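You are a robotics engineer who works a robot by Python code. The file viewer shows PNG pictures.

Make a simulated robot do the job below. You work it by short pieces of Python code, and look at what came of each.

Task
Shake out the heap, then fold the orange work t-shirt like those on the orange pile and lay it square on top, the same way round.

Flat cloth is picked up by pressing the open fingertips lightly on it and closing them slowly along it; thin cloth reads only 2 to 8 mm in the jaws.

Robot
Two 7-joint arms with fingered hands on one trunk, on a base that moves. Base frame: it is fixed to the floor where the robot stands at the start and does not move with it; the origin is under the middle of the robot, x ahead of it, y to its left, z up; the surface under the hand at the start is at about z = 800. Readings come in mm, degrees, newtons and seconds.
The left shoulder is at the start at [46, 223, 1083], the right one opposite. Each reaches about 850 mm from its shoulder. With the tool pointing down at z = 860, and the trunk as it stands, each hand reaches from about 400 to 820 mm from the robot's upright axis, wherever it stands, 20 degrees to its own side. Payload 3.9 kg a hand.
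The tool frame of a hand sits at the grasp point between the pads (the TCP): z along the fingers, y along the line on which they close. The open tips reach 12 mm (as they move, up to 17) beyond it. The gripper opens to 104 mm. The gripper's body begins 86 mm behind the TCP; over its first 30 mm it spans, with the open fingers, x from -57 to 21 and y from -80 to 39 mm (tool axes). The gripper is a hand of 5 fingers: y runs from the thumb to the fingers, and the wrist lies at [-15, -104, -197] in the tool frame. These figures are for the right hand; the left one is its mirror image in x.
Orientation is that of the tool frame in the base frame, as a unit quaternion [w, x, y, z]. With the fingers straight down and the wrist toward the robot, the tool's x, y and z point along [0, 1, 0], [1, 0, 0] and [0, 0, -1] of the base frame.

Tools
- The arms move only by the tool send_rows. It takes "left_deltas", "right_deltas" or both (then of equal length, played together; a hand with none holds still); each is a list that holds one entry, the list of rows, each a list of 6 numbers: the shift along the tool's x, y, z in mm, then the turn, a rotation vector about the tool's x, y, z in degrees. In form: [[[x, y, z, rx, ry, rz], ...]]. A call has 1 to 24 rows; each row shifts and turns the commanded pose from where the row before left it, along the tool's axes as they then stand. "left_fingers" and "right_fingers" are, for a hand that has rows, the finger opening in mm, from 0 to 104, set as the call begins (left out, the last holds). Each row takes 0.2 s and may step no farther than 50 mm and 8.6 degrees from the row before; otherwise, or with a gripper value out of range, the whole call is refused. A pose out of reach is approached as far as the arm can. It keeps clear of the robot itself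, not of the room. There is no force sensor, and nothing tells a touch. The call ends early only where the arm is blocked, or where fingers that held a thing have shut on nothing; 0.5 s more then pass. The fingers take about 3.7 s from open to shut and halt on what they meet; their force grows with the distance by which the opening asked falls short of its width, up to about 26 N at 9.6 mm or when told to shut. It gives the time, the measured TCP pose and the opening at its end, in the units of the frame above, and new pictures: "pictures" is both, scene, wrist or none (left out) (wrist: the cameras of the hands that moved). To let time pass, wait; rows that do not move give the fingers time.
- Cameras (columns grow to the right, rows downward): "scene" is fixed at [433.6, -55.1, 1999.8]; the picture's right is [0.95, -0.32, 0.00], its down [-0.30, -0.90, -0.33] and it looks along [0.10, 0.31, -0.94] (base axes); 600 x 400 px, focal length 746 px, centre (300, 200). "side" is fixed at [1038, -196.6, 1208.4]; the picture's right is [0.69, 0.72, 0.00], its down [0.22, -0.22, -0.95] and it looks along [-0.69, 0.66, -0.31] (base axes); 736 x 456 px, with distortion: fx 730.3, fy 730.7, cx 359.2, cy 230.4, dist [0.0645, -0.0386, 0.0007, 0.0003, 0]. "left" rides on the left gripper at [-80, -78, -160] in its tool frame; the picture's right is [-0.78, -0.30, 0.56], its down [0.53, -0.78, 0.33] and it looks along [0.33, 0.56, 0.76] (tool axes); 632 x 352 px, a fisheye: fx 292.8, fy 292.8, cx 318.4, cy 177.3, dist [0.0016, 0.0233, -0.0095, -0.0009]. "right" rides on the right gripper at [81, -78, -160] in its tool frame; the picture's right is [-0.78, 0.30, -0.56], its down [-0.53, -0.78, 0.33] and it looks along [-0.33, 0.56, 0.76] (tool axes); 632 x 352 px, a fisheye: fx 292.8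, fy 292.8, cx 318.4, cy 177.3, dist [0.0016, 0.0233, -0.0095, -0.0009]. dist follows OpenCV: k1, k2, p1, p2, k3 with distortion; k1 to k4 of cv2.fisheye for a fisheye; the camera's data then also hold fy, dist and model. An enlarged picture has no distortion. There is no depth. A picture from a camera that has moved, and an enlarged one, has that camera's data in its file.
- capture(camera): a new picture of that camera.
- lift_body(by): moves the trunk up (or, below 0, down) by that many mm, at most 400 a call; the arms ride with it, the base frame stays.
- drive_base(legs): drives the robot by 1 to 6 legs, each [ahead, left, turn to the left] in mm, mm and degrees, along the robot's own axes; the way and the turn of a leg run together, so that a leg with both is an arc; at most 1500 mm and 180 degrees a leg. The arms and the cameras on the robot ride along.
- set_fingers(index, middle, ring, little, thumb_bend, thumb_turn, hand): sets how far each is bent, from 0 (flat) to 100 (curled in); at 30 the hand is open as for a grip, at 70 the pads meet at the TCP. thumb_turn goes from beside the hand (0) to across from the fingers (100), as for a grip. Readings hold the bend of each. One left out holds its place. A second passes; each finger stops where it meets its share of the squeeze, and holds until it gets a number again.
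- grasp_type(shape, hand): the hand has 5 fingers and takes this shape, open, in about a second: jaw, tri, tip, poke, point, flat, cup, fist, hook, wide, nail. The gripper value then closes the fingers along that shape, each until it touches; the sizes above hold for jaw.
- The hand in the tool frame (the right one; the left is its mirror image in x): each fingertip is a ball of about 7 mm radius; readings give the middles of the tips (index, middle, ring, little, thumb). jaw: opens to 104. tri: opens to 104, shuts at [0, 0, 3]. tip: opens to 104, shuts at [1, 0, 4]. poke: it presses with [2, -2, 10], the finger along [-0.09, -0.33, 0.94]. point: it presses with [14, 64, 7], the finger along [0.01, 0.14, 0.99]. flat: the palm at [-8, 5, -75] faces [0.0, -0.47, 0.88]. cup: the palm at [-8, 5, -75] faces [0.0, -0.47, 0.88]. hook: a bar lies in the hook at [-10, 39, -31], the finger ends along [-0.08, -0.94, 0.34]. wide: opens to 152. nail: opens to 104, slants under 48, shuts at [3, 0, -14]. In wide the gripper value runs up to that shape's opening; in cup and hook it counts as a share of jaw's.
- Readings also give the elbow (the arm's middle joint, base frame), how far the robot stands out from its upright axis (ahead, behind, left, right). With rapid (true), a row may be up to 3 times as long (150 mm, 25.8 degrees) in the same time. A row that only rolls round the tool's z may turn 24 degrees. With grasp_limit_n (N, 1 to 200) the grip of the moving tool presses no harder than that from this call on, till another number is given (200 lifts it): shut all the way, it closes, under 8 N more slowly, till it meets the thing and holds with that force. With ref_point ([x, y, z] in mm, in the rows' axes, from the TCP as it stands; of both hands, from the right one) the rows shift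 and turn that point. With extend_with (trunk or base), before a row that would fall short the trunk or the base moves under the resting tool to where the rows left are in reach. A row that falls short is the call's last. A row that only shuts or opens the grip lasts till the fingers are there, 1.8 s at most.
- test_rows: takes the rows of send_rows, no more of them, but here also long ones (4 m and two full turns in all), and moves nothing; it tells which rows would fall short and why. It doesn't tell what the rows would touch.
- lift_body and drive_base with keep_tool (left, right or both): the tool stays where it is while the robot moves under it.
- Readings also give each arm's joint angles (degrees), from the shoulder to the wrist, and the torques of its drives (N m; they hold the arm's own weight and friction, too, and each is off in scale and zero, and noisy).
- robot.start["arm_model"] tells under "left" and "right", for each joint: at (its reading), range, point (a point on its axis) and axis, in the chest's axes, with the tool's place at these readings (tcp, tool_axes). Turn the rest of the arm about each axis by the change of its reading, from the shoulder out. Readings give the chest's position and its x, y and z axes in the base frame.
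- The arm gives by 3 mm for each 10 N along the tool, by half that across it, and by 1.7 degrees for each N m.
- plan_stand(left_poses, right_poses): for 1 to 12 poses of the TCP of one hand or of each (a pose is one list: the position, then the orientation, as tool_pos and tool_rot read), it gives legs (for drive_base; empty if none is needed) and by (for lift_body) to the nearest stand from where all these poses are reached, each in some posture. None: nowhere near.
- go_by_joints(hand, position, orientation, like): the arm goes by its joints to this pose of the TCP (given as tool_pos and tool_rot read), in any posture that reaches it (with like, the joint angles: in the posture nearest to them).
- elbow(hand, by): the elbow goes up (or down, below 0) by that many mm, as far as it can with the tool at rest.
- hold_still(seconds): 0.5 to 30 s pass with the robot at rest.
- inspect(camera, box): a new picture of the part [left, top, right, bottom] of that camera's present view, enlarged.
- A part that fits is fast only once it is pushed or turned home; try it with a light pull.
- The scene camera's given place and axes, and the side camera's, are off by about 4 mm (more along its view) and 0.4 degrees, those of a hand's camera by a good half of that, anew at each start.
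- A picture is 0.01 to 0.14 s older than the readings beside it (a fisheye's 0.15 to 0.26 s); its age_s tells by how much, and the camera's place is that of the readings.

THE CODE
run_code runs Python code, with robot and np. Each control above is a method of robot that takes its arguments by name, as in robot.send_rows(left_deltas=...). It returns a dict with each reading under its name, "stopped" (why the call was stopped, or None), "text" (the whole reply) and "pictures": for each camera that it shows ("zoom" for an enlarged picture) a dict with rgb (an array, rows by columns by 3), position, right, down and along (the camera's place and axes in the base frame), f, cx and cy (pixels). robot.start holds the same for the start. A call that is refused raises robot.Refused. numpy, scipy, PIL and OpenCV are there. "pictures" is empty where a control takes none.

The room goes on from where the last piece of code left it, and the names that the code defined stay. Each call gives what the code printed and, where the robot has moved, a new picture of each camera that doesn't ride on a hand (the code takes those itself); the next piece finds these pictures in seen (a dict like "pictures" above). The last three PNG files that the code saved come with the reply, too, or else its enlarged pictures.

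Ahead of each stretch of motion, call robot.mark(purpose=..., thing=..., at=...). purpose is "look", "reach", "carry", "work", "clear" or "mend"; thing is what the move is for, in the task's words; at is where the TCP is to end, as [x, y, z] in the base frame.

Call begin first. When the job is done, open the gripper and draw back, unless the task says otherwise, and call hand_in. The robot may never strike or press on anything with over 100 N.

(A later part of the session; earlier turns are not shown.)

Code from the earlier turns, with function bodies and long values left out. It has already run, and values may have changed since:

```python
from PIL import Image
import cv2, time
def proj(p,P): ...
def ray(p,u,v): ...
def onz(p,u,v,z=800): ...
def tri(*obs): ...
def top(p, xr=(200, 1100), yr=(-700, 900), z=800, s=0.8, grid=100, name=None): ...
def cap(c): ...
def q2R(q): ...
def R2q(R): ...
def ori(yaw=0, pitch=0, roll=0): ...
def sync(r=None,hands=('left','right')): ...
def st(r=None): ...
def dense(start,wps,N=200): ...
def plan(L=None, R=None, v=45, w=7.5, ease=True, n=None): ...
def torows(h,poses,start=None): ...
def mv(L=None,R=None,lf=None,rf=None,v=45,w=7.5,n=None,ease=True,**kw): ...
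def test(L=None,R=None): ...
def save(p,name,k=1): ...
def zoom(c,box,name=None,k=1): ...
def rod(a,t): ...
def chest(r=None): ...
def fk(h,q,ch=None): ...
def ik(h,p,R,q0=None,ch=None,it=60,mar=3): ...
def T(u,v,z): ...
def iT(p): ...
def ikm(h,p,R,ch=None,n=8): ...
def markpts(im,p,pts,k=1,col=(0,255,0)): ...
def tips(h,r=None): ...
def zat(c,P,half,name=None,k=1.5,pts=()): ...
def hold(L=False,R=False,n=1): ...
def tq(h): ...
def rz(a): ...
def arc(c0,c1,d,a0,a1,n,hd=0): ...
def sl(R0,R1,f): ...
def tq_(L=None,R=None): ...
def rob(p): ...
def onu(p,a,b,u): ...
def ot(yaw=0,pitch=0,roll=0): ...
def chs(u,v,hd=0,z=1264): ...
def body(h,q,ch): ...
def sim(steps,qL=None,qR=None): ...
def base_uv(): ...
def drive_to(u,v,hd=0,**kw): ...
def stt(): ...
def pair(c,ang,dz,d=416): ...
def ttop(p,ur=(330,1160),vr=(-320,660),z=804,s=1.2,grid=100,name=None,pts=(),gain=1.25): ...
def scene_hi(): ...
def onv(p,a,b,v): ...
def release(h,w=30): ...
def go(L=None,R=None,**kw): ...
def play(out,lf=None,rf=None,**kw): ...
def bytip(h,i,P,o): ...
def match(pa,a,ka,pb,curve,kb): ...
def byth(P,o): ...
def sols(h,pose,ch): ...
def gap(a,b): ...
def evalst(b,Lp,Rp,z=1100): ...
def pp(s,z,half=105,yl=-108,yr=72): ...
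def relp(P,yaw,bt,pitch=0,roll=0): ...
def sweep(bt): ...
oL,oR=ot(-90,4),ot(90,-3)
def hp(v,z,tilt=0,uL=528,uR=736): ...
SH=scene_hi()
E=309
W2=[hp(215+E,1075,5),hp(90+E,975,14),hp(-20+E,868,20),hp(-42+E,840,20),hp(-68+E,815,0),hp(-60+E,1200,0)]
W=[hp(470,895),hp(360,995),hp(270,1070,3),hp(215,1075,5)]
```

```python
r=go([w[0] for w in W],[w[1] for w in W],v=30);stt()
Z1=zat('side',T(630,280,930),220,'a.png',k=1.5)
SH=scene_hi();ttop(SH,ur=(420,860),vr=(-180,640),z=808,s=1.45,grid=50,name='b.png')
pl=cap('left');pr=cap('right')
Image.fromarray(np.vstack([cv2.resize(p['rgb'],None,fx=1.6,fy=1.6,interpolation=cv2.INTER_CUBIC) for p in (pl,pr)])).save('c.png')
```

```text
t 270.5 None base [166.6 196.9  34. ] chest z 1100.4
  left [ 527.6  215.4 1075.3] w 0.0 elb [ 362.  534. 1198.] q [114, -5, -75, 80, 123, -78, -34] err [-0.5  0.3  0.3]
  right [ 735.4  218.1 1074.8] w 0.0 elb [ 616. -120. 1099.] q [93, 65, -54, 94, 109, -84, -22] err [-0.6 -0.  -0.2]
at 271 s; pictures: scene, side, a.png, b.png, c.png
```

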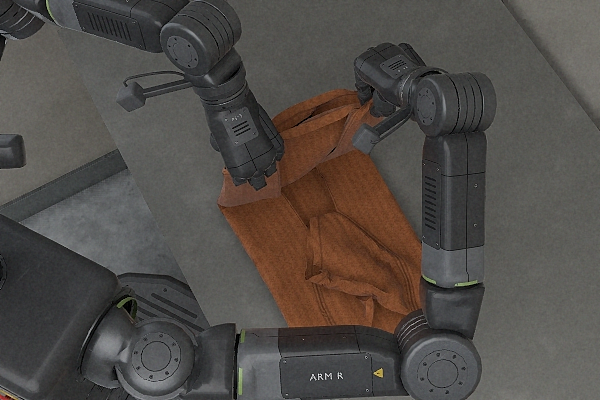

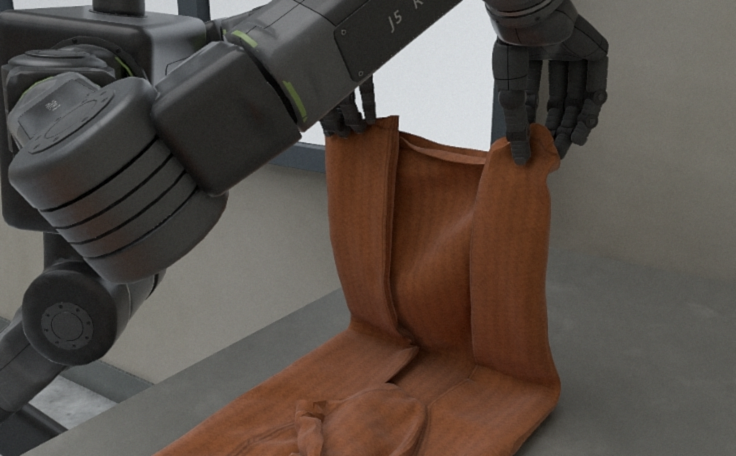

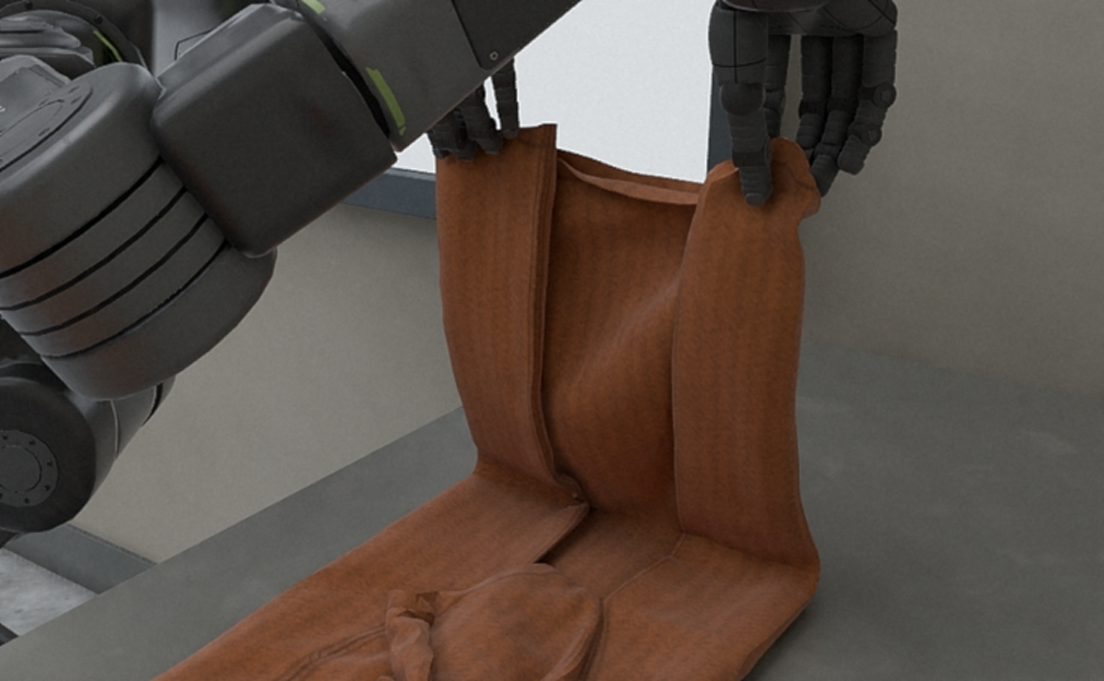

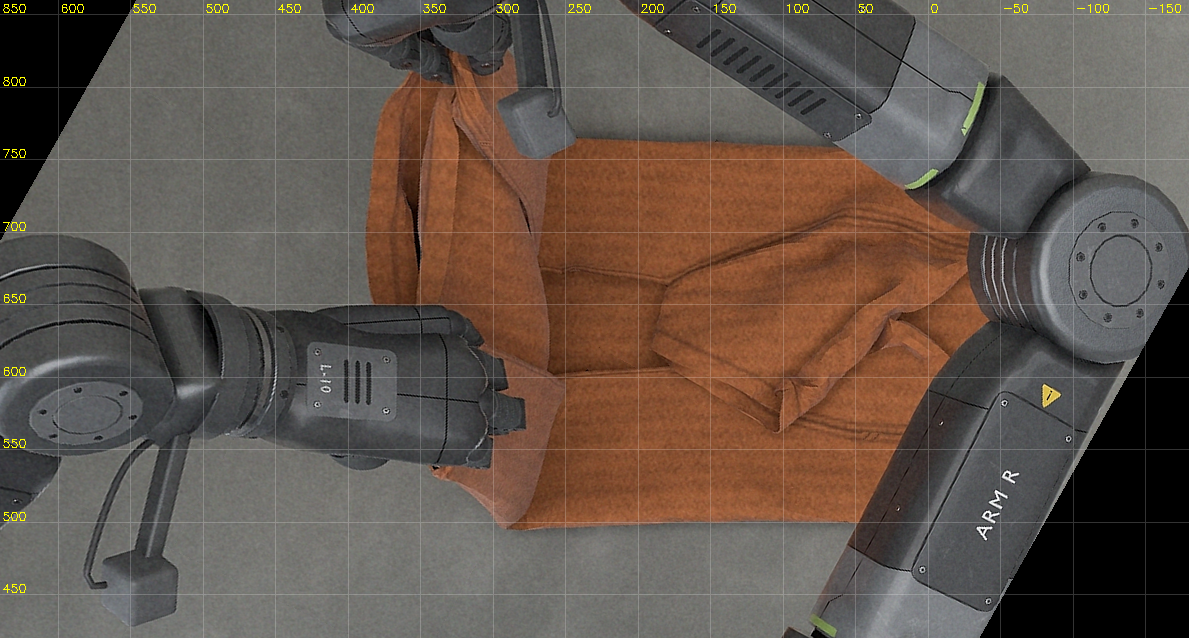

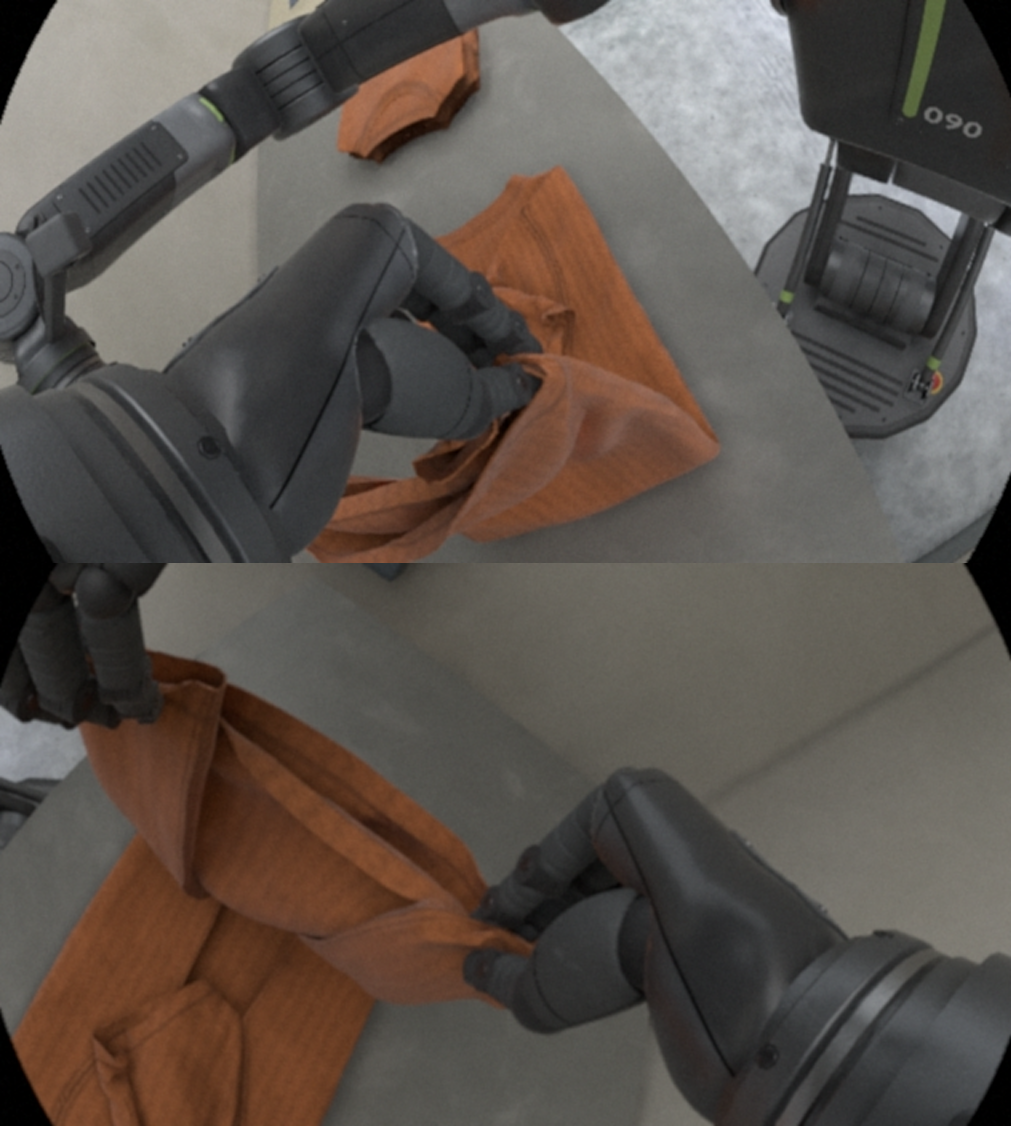

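```python
r=drive_to(166,-112,34,keep_tool='both');stt()
W=[hp(90,975,12,522,739),hp(-10,880,18,521,738),hp(-36,848,20,521,737)]
print(tq_([w[0] for w in W],[w[1] for w in W]))
SH=scene_hi();ttop(SH,ur=(420,860),vr=(-180,640),z=808,s=1.45,grid=50,name='b.png')
```

```text
base [ 166.9 -107.7   33.8] None 277.9
t 277.9 None base [ 166.9 -107.7   33.8] chest z 1100.7
  left [ 528.   218.7 1075. ] w 0.0 elb [ 268.  356. 1160.] q [107, 23, -72, 70, 124, -102, -65] err [0. 0. 0.]
  right [ 736.7  222.7 1075.2] w 0.0 elb [ 627. -149. 1142.] q [103, 15, -64, 50, 92, -75, -21] err [0. 0. 0.]
every row is in reach
at 278 s; pictures: scene, side, b.png
```

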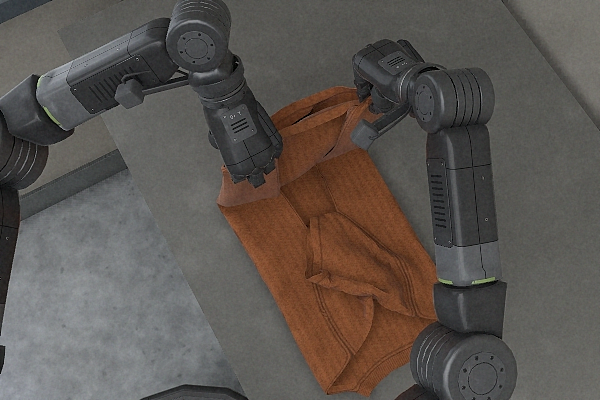

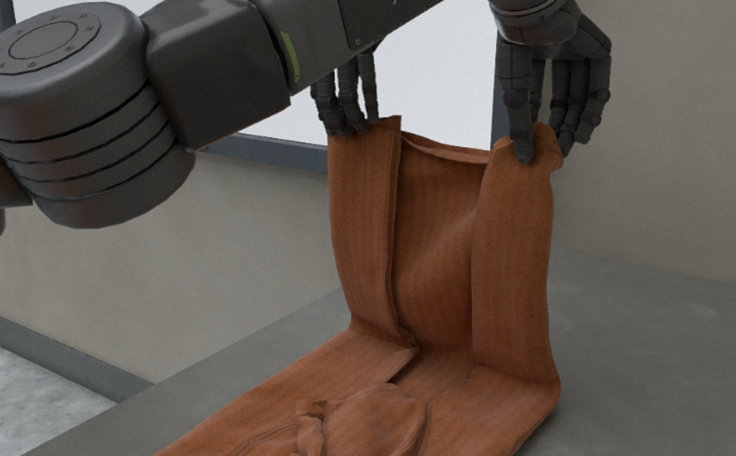

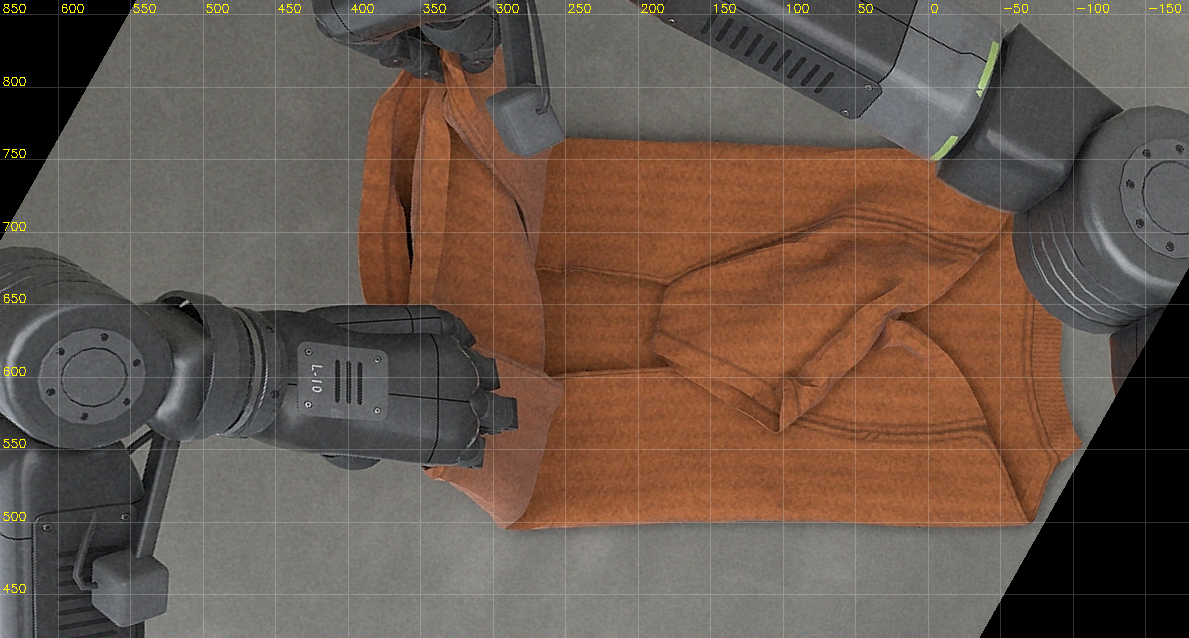

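```python
W=[hp(90,975,12,521,738),hp(-10,880,18,520,736),hp(-34,850,20,520,735)]
r=go([w[0] for w in W],[w[1] for w in W],v=[28,24,14]);stt()
SH=scene_hi();ttop(SH,ur=(420,860),vr=(-180,400),z=815,s=1.9,grid=50,name='a.png')
pl=cap('left');pr=cap('right')
a=ttop(pl,ur=(440,820),vr=(-160,80),z=812,s=2.4,grid=20);b=ttop(pr,ur=(440,820),vr=(-160,80),z=812,s=2.4,grid=20)
Image.fromarray(np.hstack([a,b])).save('b.png')
Image.fromarray(np.vstack([cv2.resize(p['rgb'],None,fx=1.6,fy=1.6,interpolation=cv2.INTER_CUBIC) for p in (pl,pr)])).save('c.png')
```

```text
t 282.7 None base [ 166.9 -107.6   33.8] chest z 1100.2
  left [520.4 -35.5 849.6] w 0.0 elb [ 368.  250. 1086.] q [95, -2, -93, 92, 97, -72, -31] err [ 0.7 -1.4 -0.4]
  right [735.7 -31.4 849.4] w 0.0 elb [ 587. -453. 1009.] q [55, 67, -54, 99, 111, -42, -45] err [ 0.8 -0.2 -0.6]
at 284 s; pictures: scene, side, a.png, b.png, c.png
```

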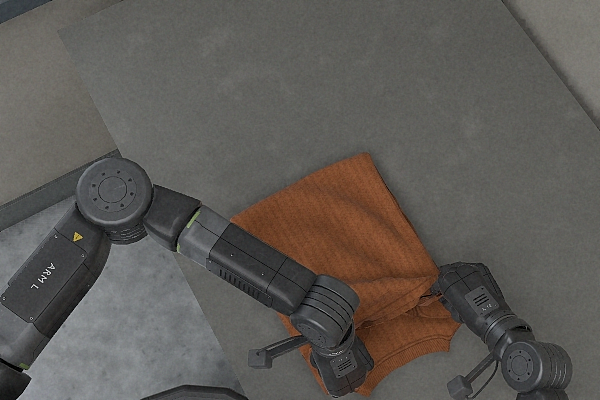

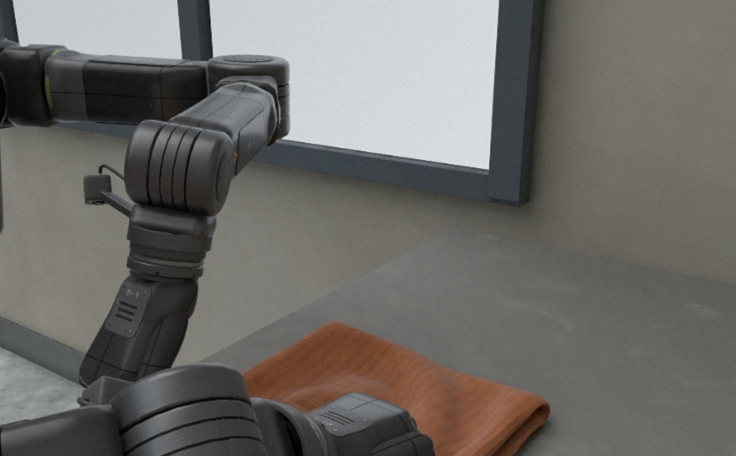

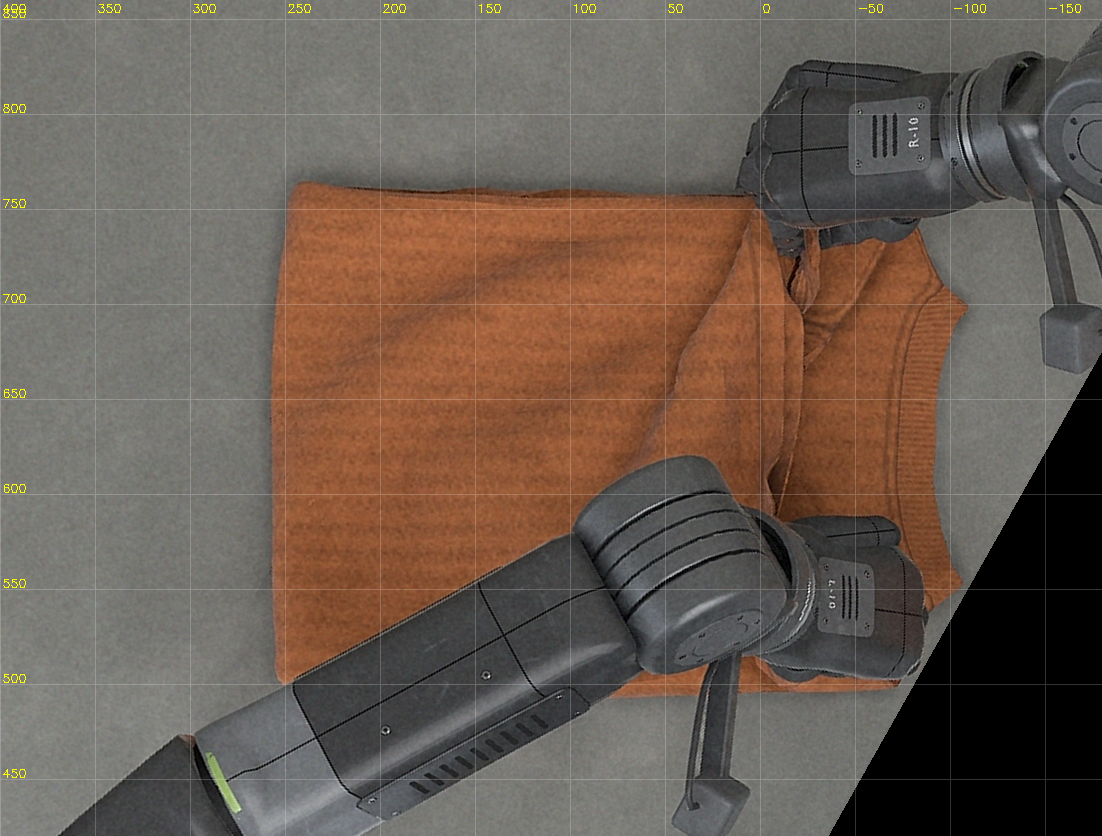

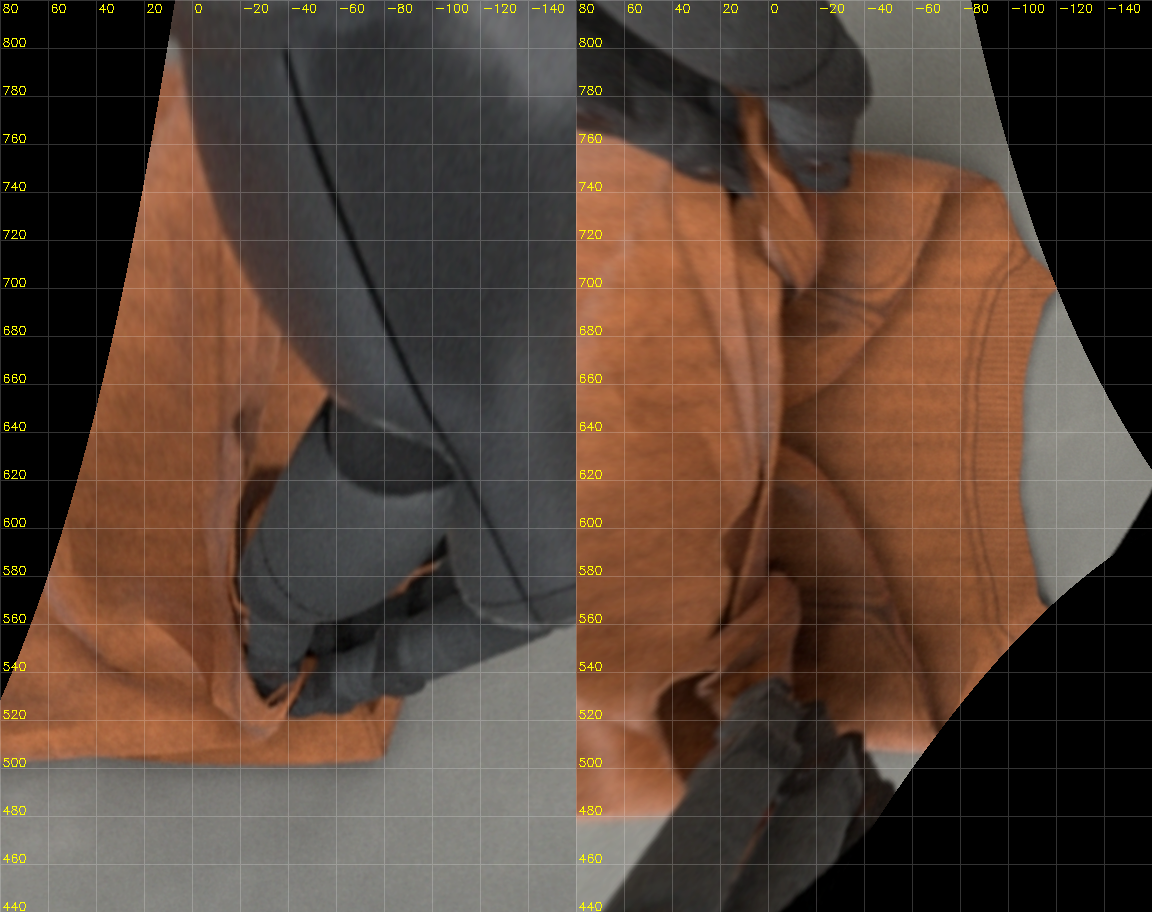

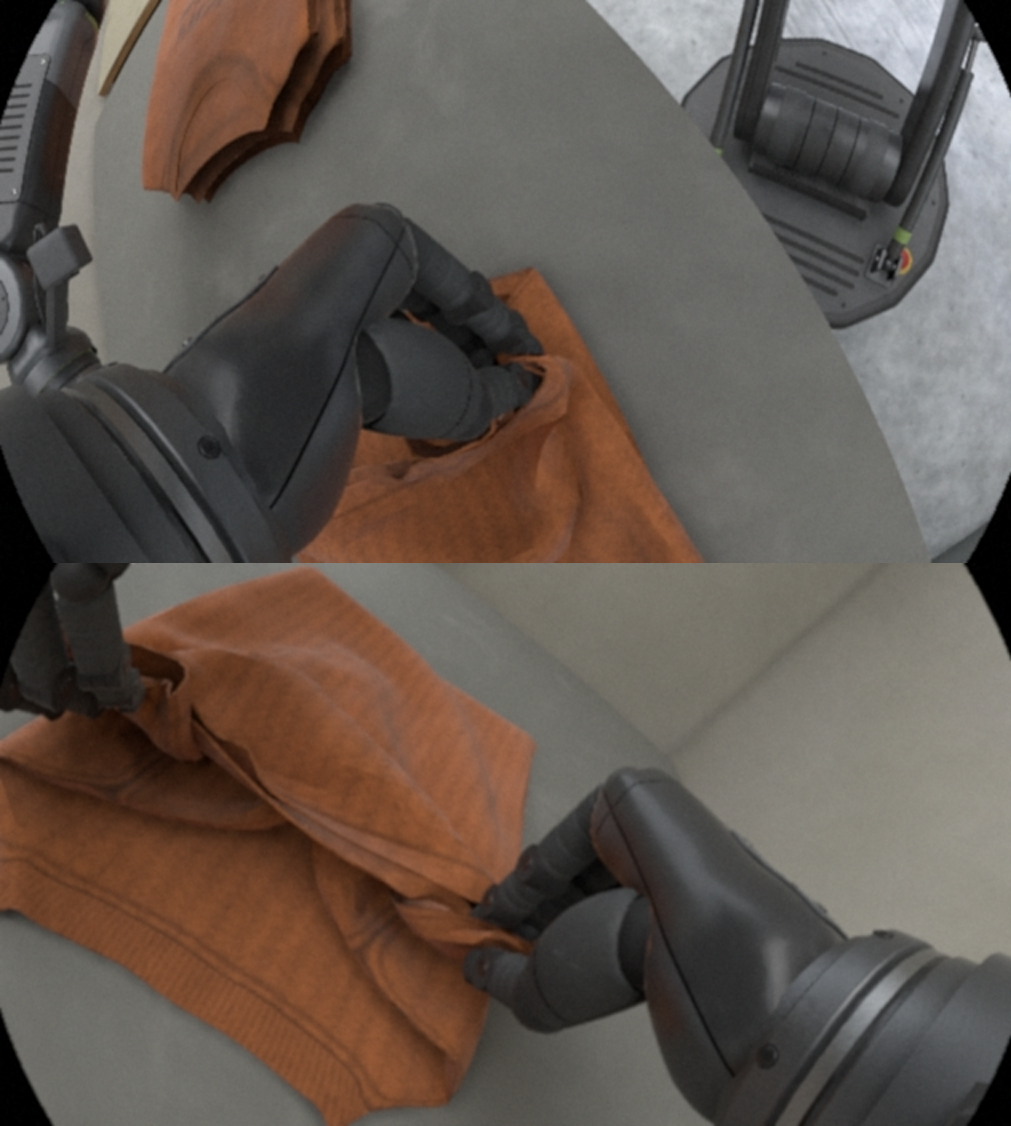

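```python
r=go([(T(520,-58,840),ot(-90,-22)),(T(520,-66,830),ot(-90,-24))],[(T(733,-54,840),ot(90,22)),(T(732,-62,830),ot(90,24))],v=12);stt()
SH=scene_hi();ttop(SH,ur=(420,860),vr=(-180,400),z=815,s=1.9,grid=50,name='a.png')
Z2=zat('left',T(540,-50,820),110,'b.png',k=1.3)
Z3=zat('right',T(690,-55,820),130,'c.png',k=1.3)
```

```text
t 285.1 None base [ 166.9 -107.6   33.8] chest z 1100.9
  left [520.4 -67.1 830.5] w 0.0 elb [ 384.  213. 1072.] q [92, -10, -94, 88, 92, -75, -27] err [ 0.6 -1.   0.5]
  right [733.2 -62.9 829.6] w 0.0 elb [ 567. -479. 1011.] q [44, 71, -49, 99, 124, -38, -60] err [ 1.3 -0.6 -0.4]
at 285 s; pictures: scene, side, a.png, b.png, c.png
```

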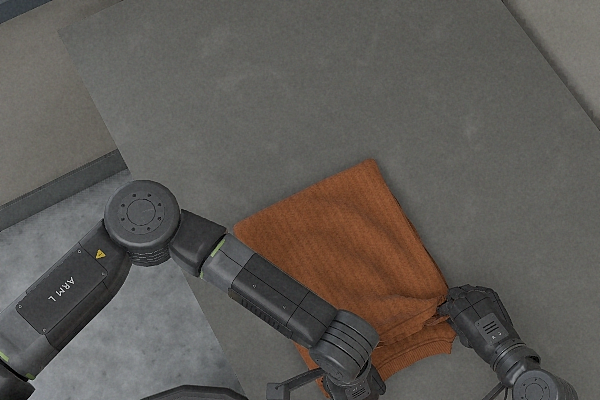

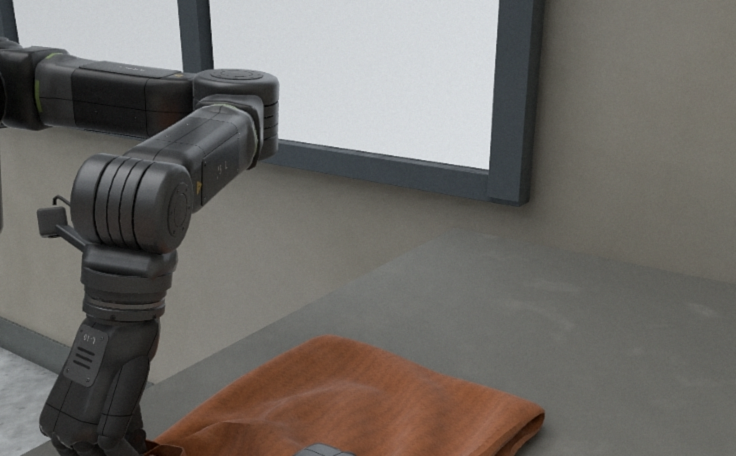

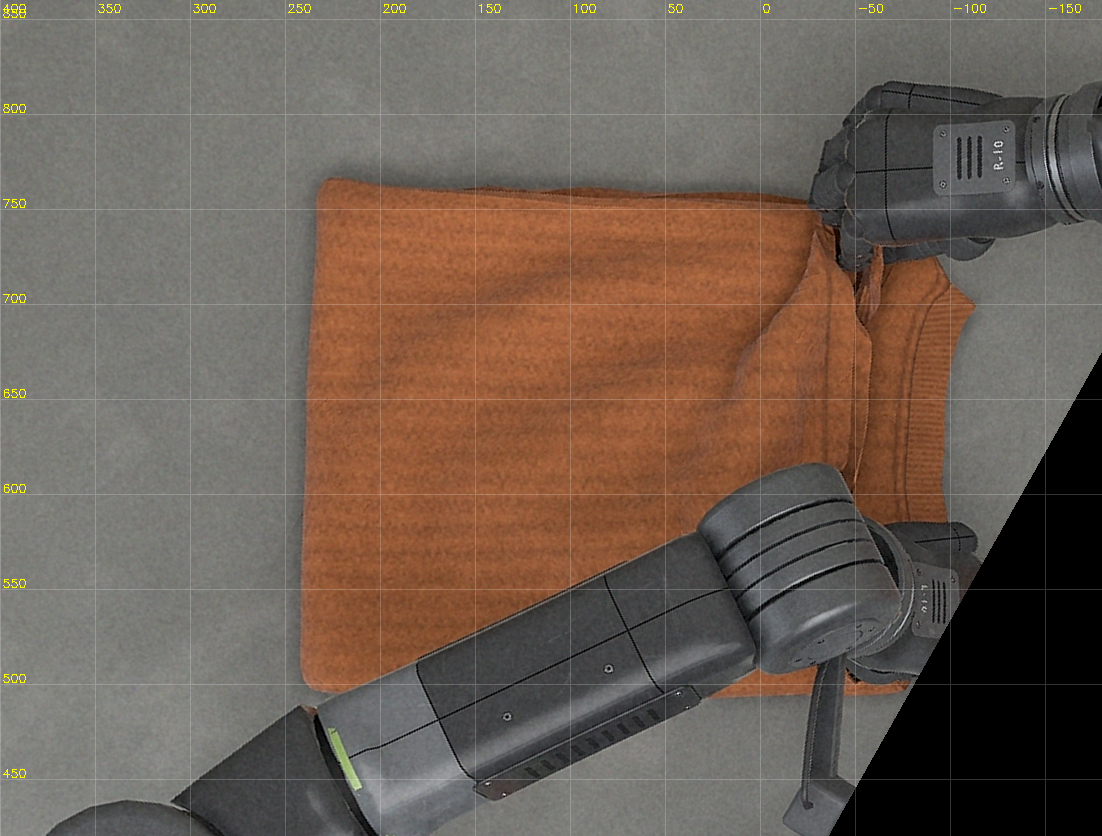

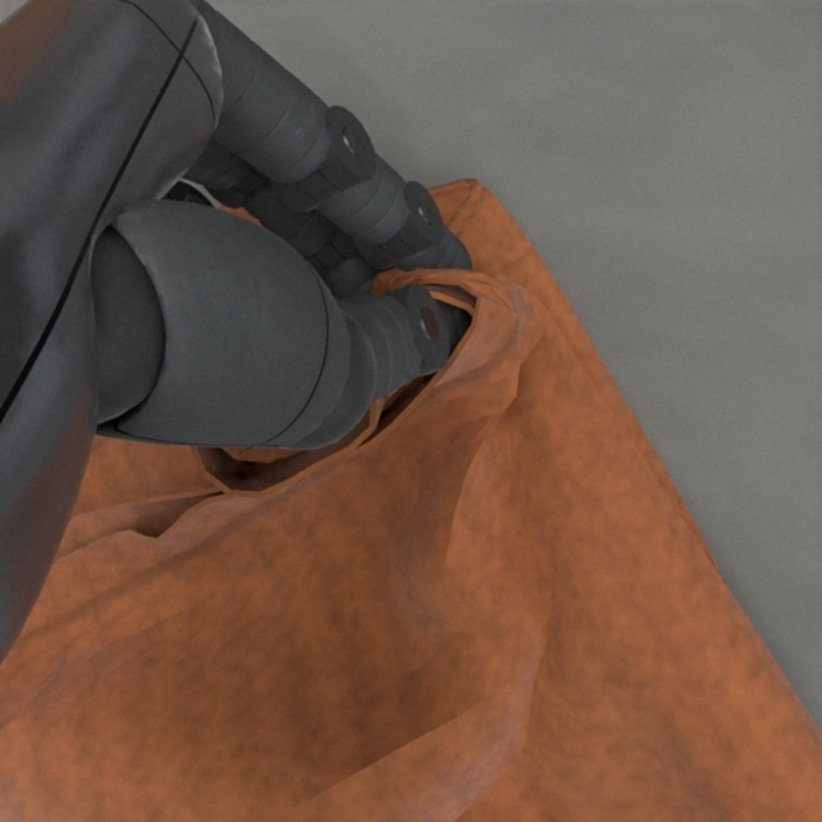

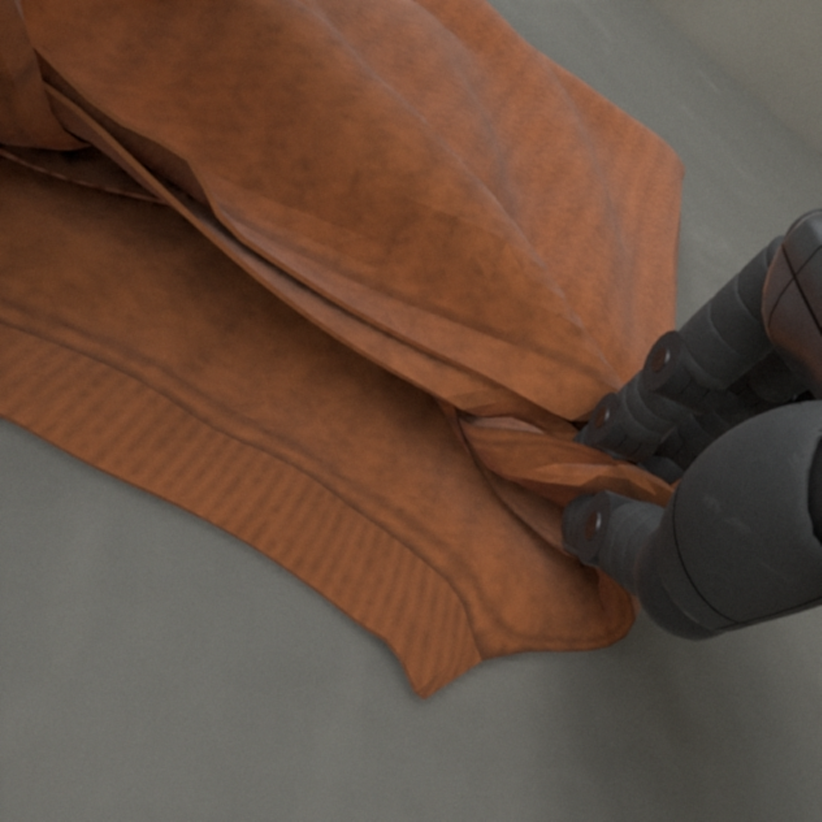

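```python
robot.mark(purpose='clear',thing='hem of the orange t-shirt',at=T(522,-100,885).tolist())
r=mv([(T(520,-80,830),ot(-90,-24))],[(T(732,-76,830),ot(90,24))],n=5,ease=False,lf=30,rf=30);stt()
r=go([(T(521,-98,840),ot(-90,-20)),(T(524,-104,885),ot(-90,-6))],[(T(732,-94,840),ot(90,20)),(T(730,-102,885),ot(90,6))],v=[12,20]);stt()
SH=scene_hi();ttop(SH,ur=(420,860),vr=(-180,400),z=815,s=1.9,grid=50,name='a.png')
Z2=zat('left',T(550,-55,815),110,'b.png',k=1.3)
Z3=zat('right',T(660,-55,815),130,'c.png',k=1.3)
```

```text
t 286.6 None base [ 166.9 -107.7   33.8] chest z 1101.0
  left [520.  -81.3 829.6] w 29.9 elb [ 386.  201. 1057.] q [89, -12, -91, 87, 88, -78, -26] err [ 0.3 -1.3 -0.4]
  right [733.3 -76.6 828.9] w 31.3 elb [ 561. -487. 1016.] q [42, 73, -48, 99, 126, -38, -63] err [ 1.3 -0.4 -1.1]
t 288.4 None base [ 166.9 -107.7   33.8] chest z 1100.0
  left [ 524.2 -105.   884.8] w 29.9 elb [ 374.  234. 1066.] q [91, -6, -85, 90, 100, -69, -31] err [ 0.4 -0.9 -0.2]
  right [ 730.6 -102.4  883.5] w 31.3 elb [ 577. -479. 1043.] q [60, 74, -51, 104, 105, -59, -35] err [ 0.6 -0.3 -1.5]
at 288 s; pictures: scene, side, a.png, b.png, c.png
```

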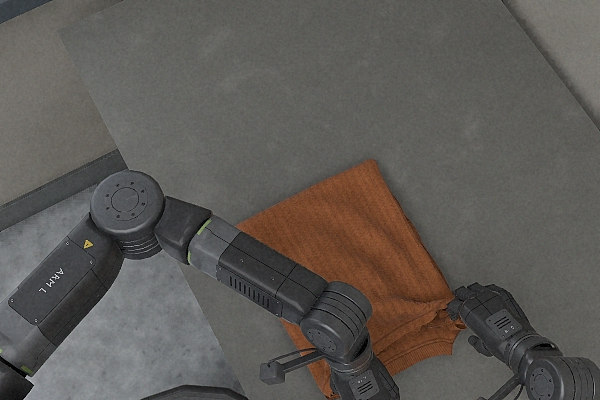

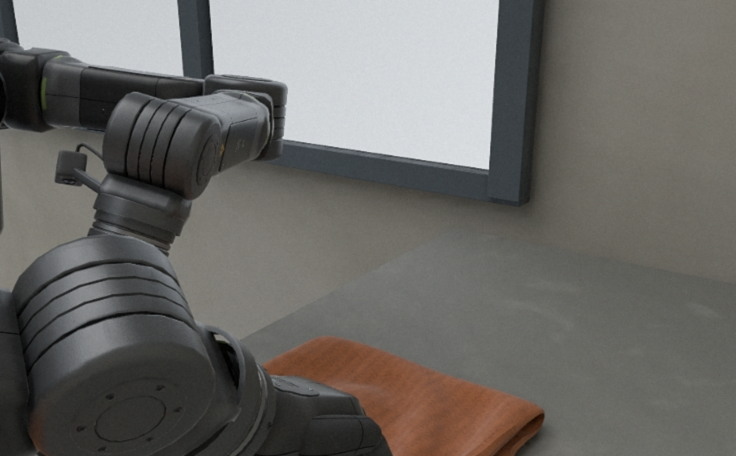

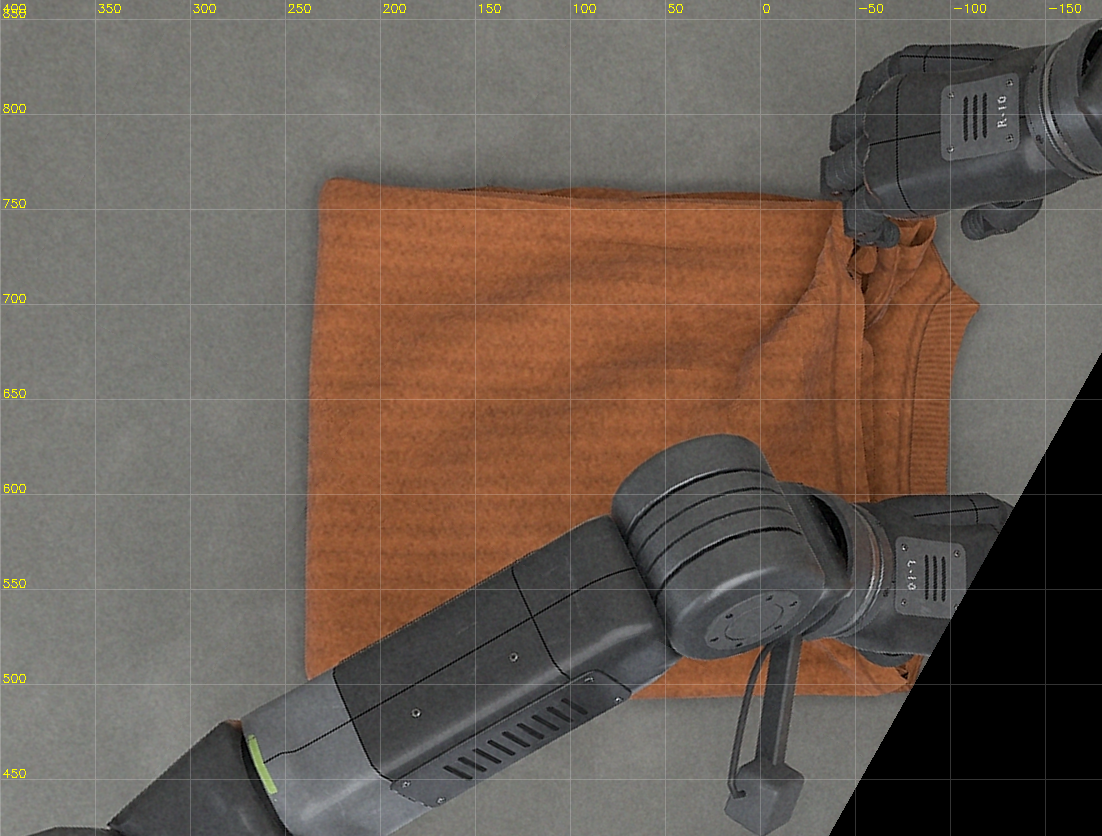

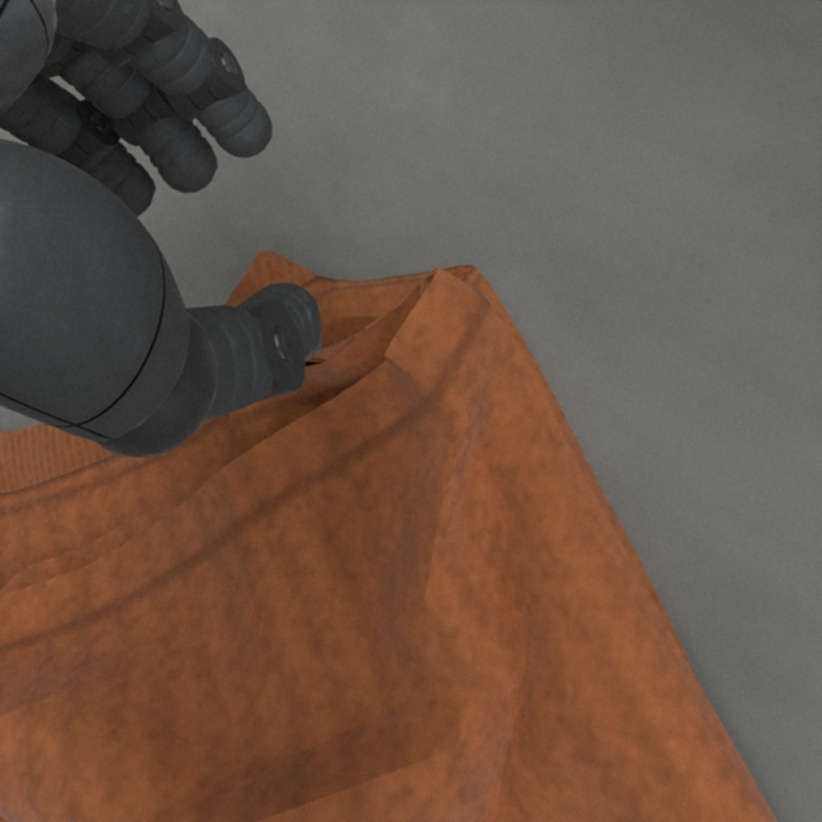

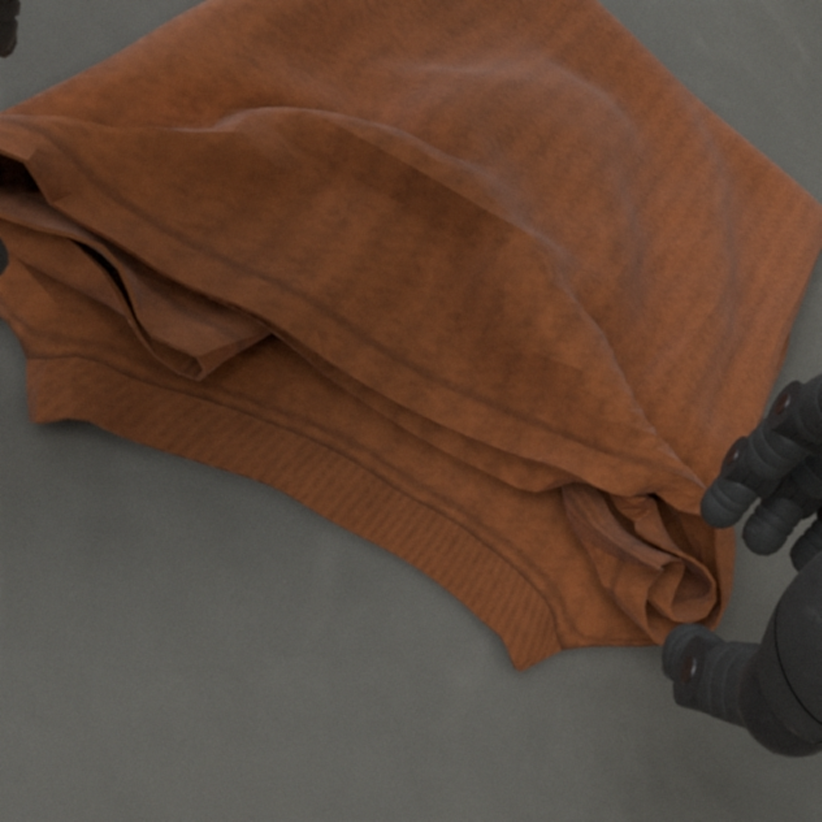

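```python
pl=cap('left');pr=cap('right')
a=ttop([pl,Z2],ur=(470,790),vr=(-150,20),z=806,s=3.2,grid=20);b=ttop([pr,Z3],ur=(470,790),vr=(-150,20),z=806,s=3.2,grid=20)
Image.fromarray(np.hstack([a,b])).save('a.png')
Image.fromarray(np.vstack([cv2.resize(p['rgb'],None,fx=1.6,fy=1.6,interpolation=cv2.INTER_CUBIC) for p in (pl,pr)])).save('b.png')
Z4=zat('right',T(728,-70,815),55,'c.png',k=1.5)
```

```text
at 288 s; pictures: a.png, b.png, c.png
```

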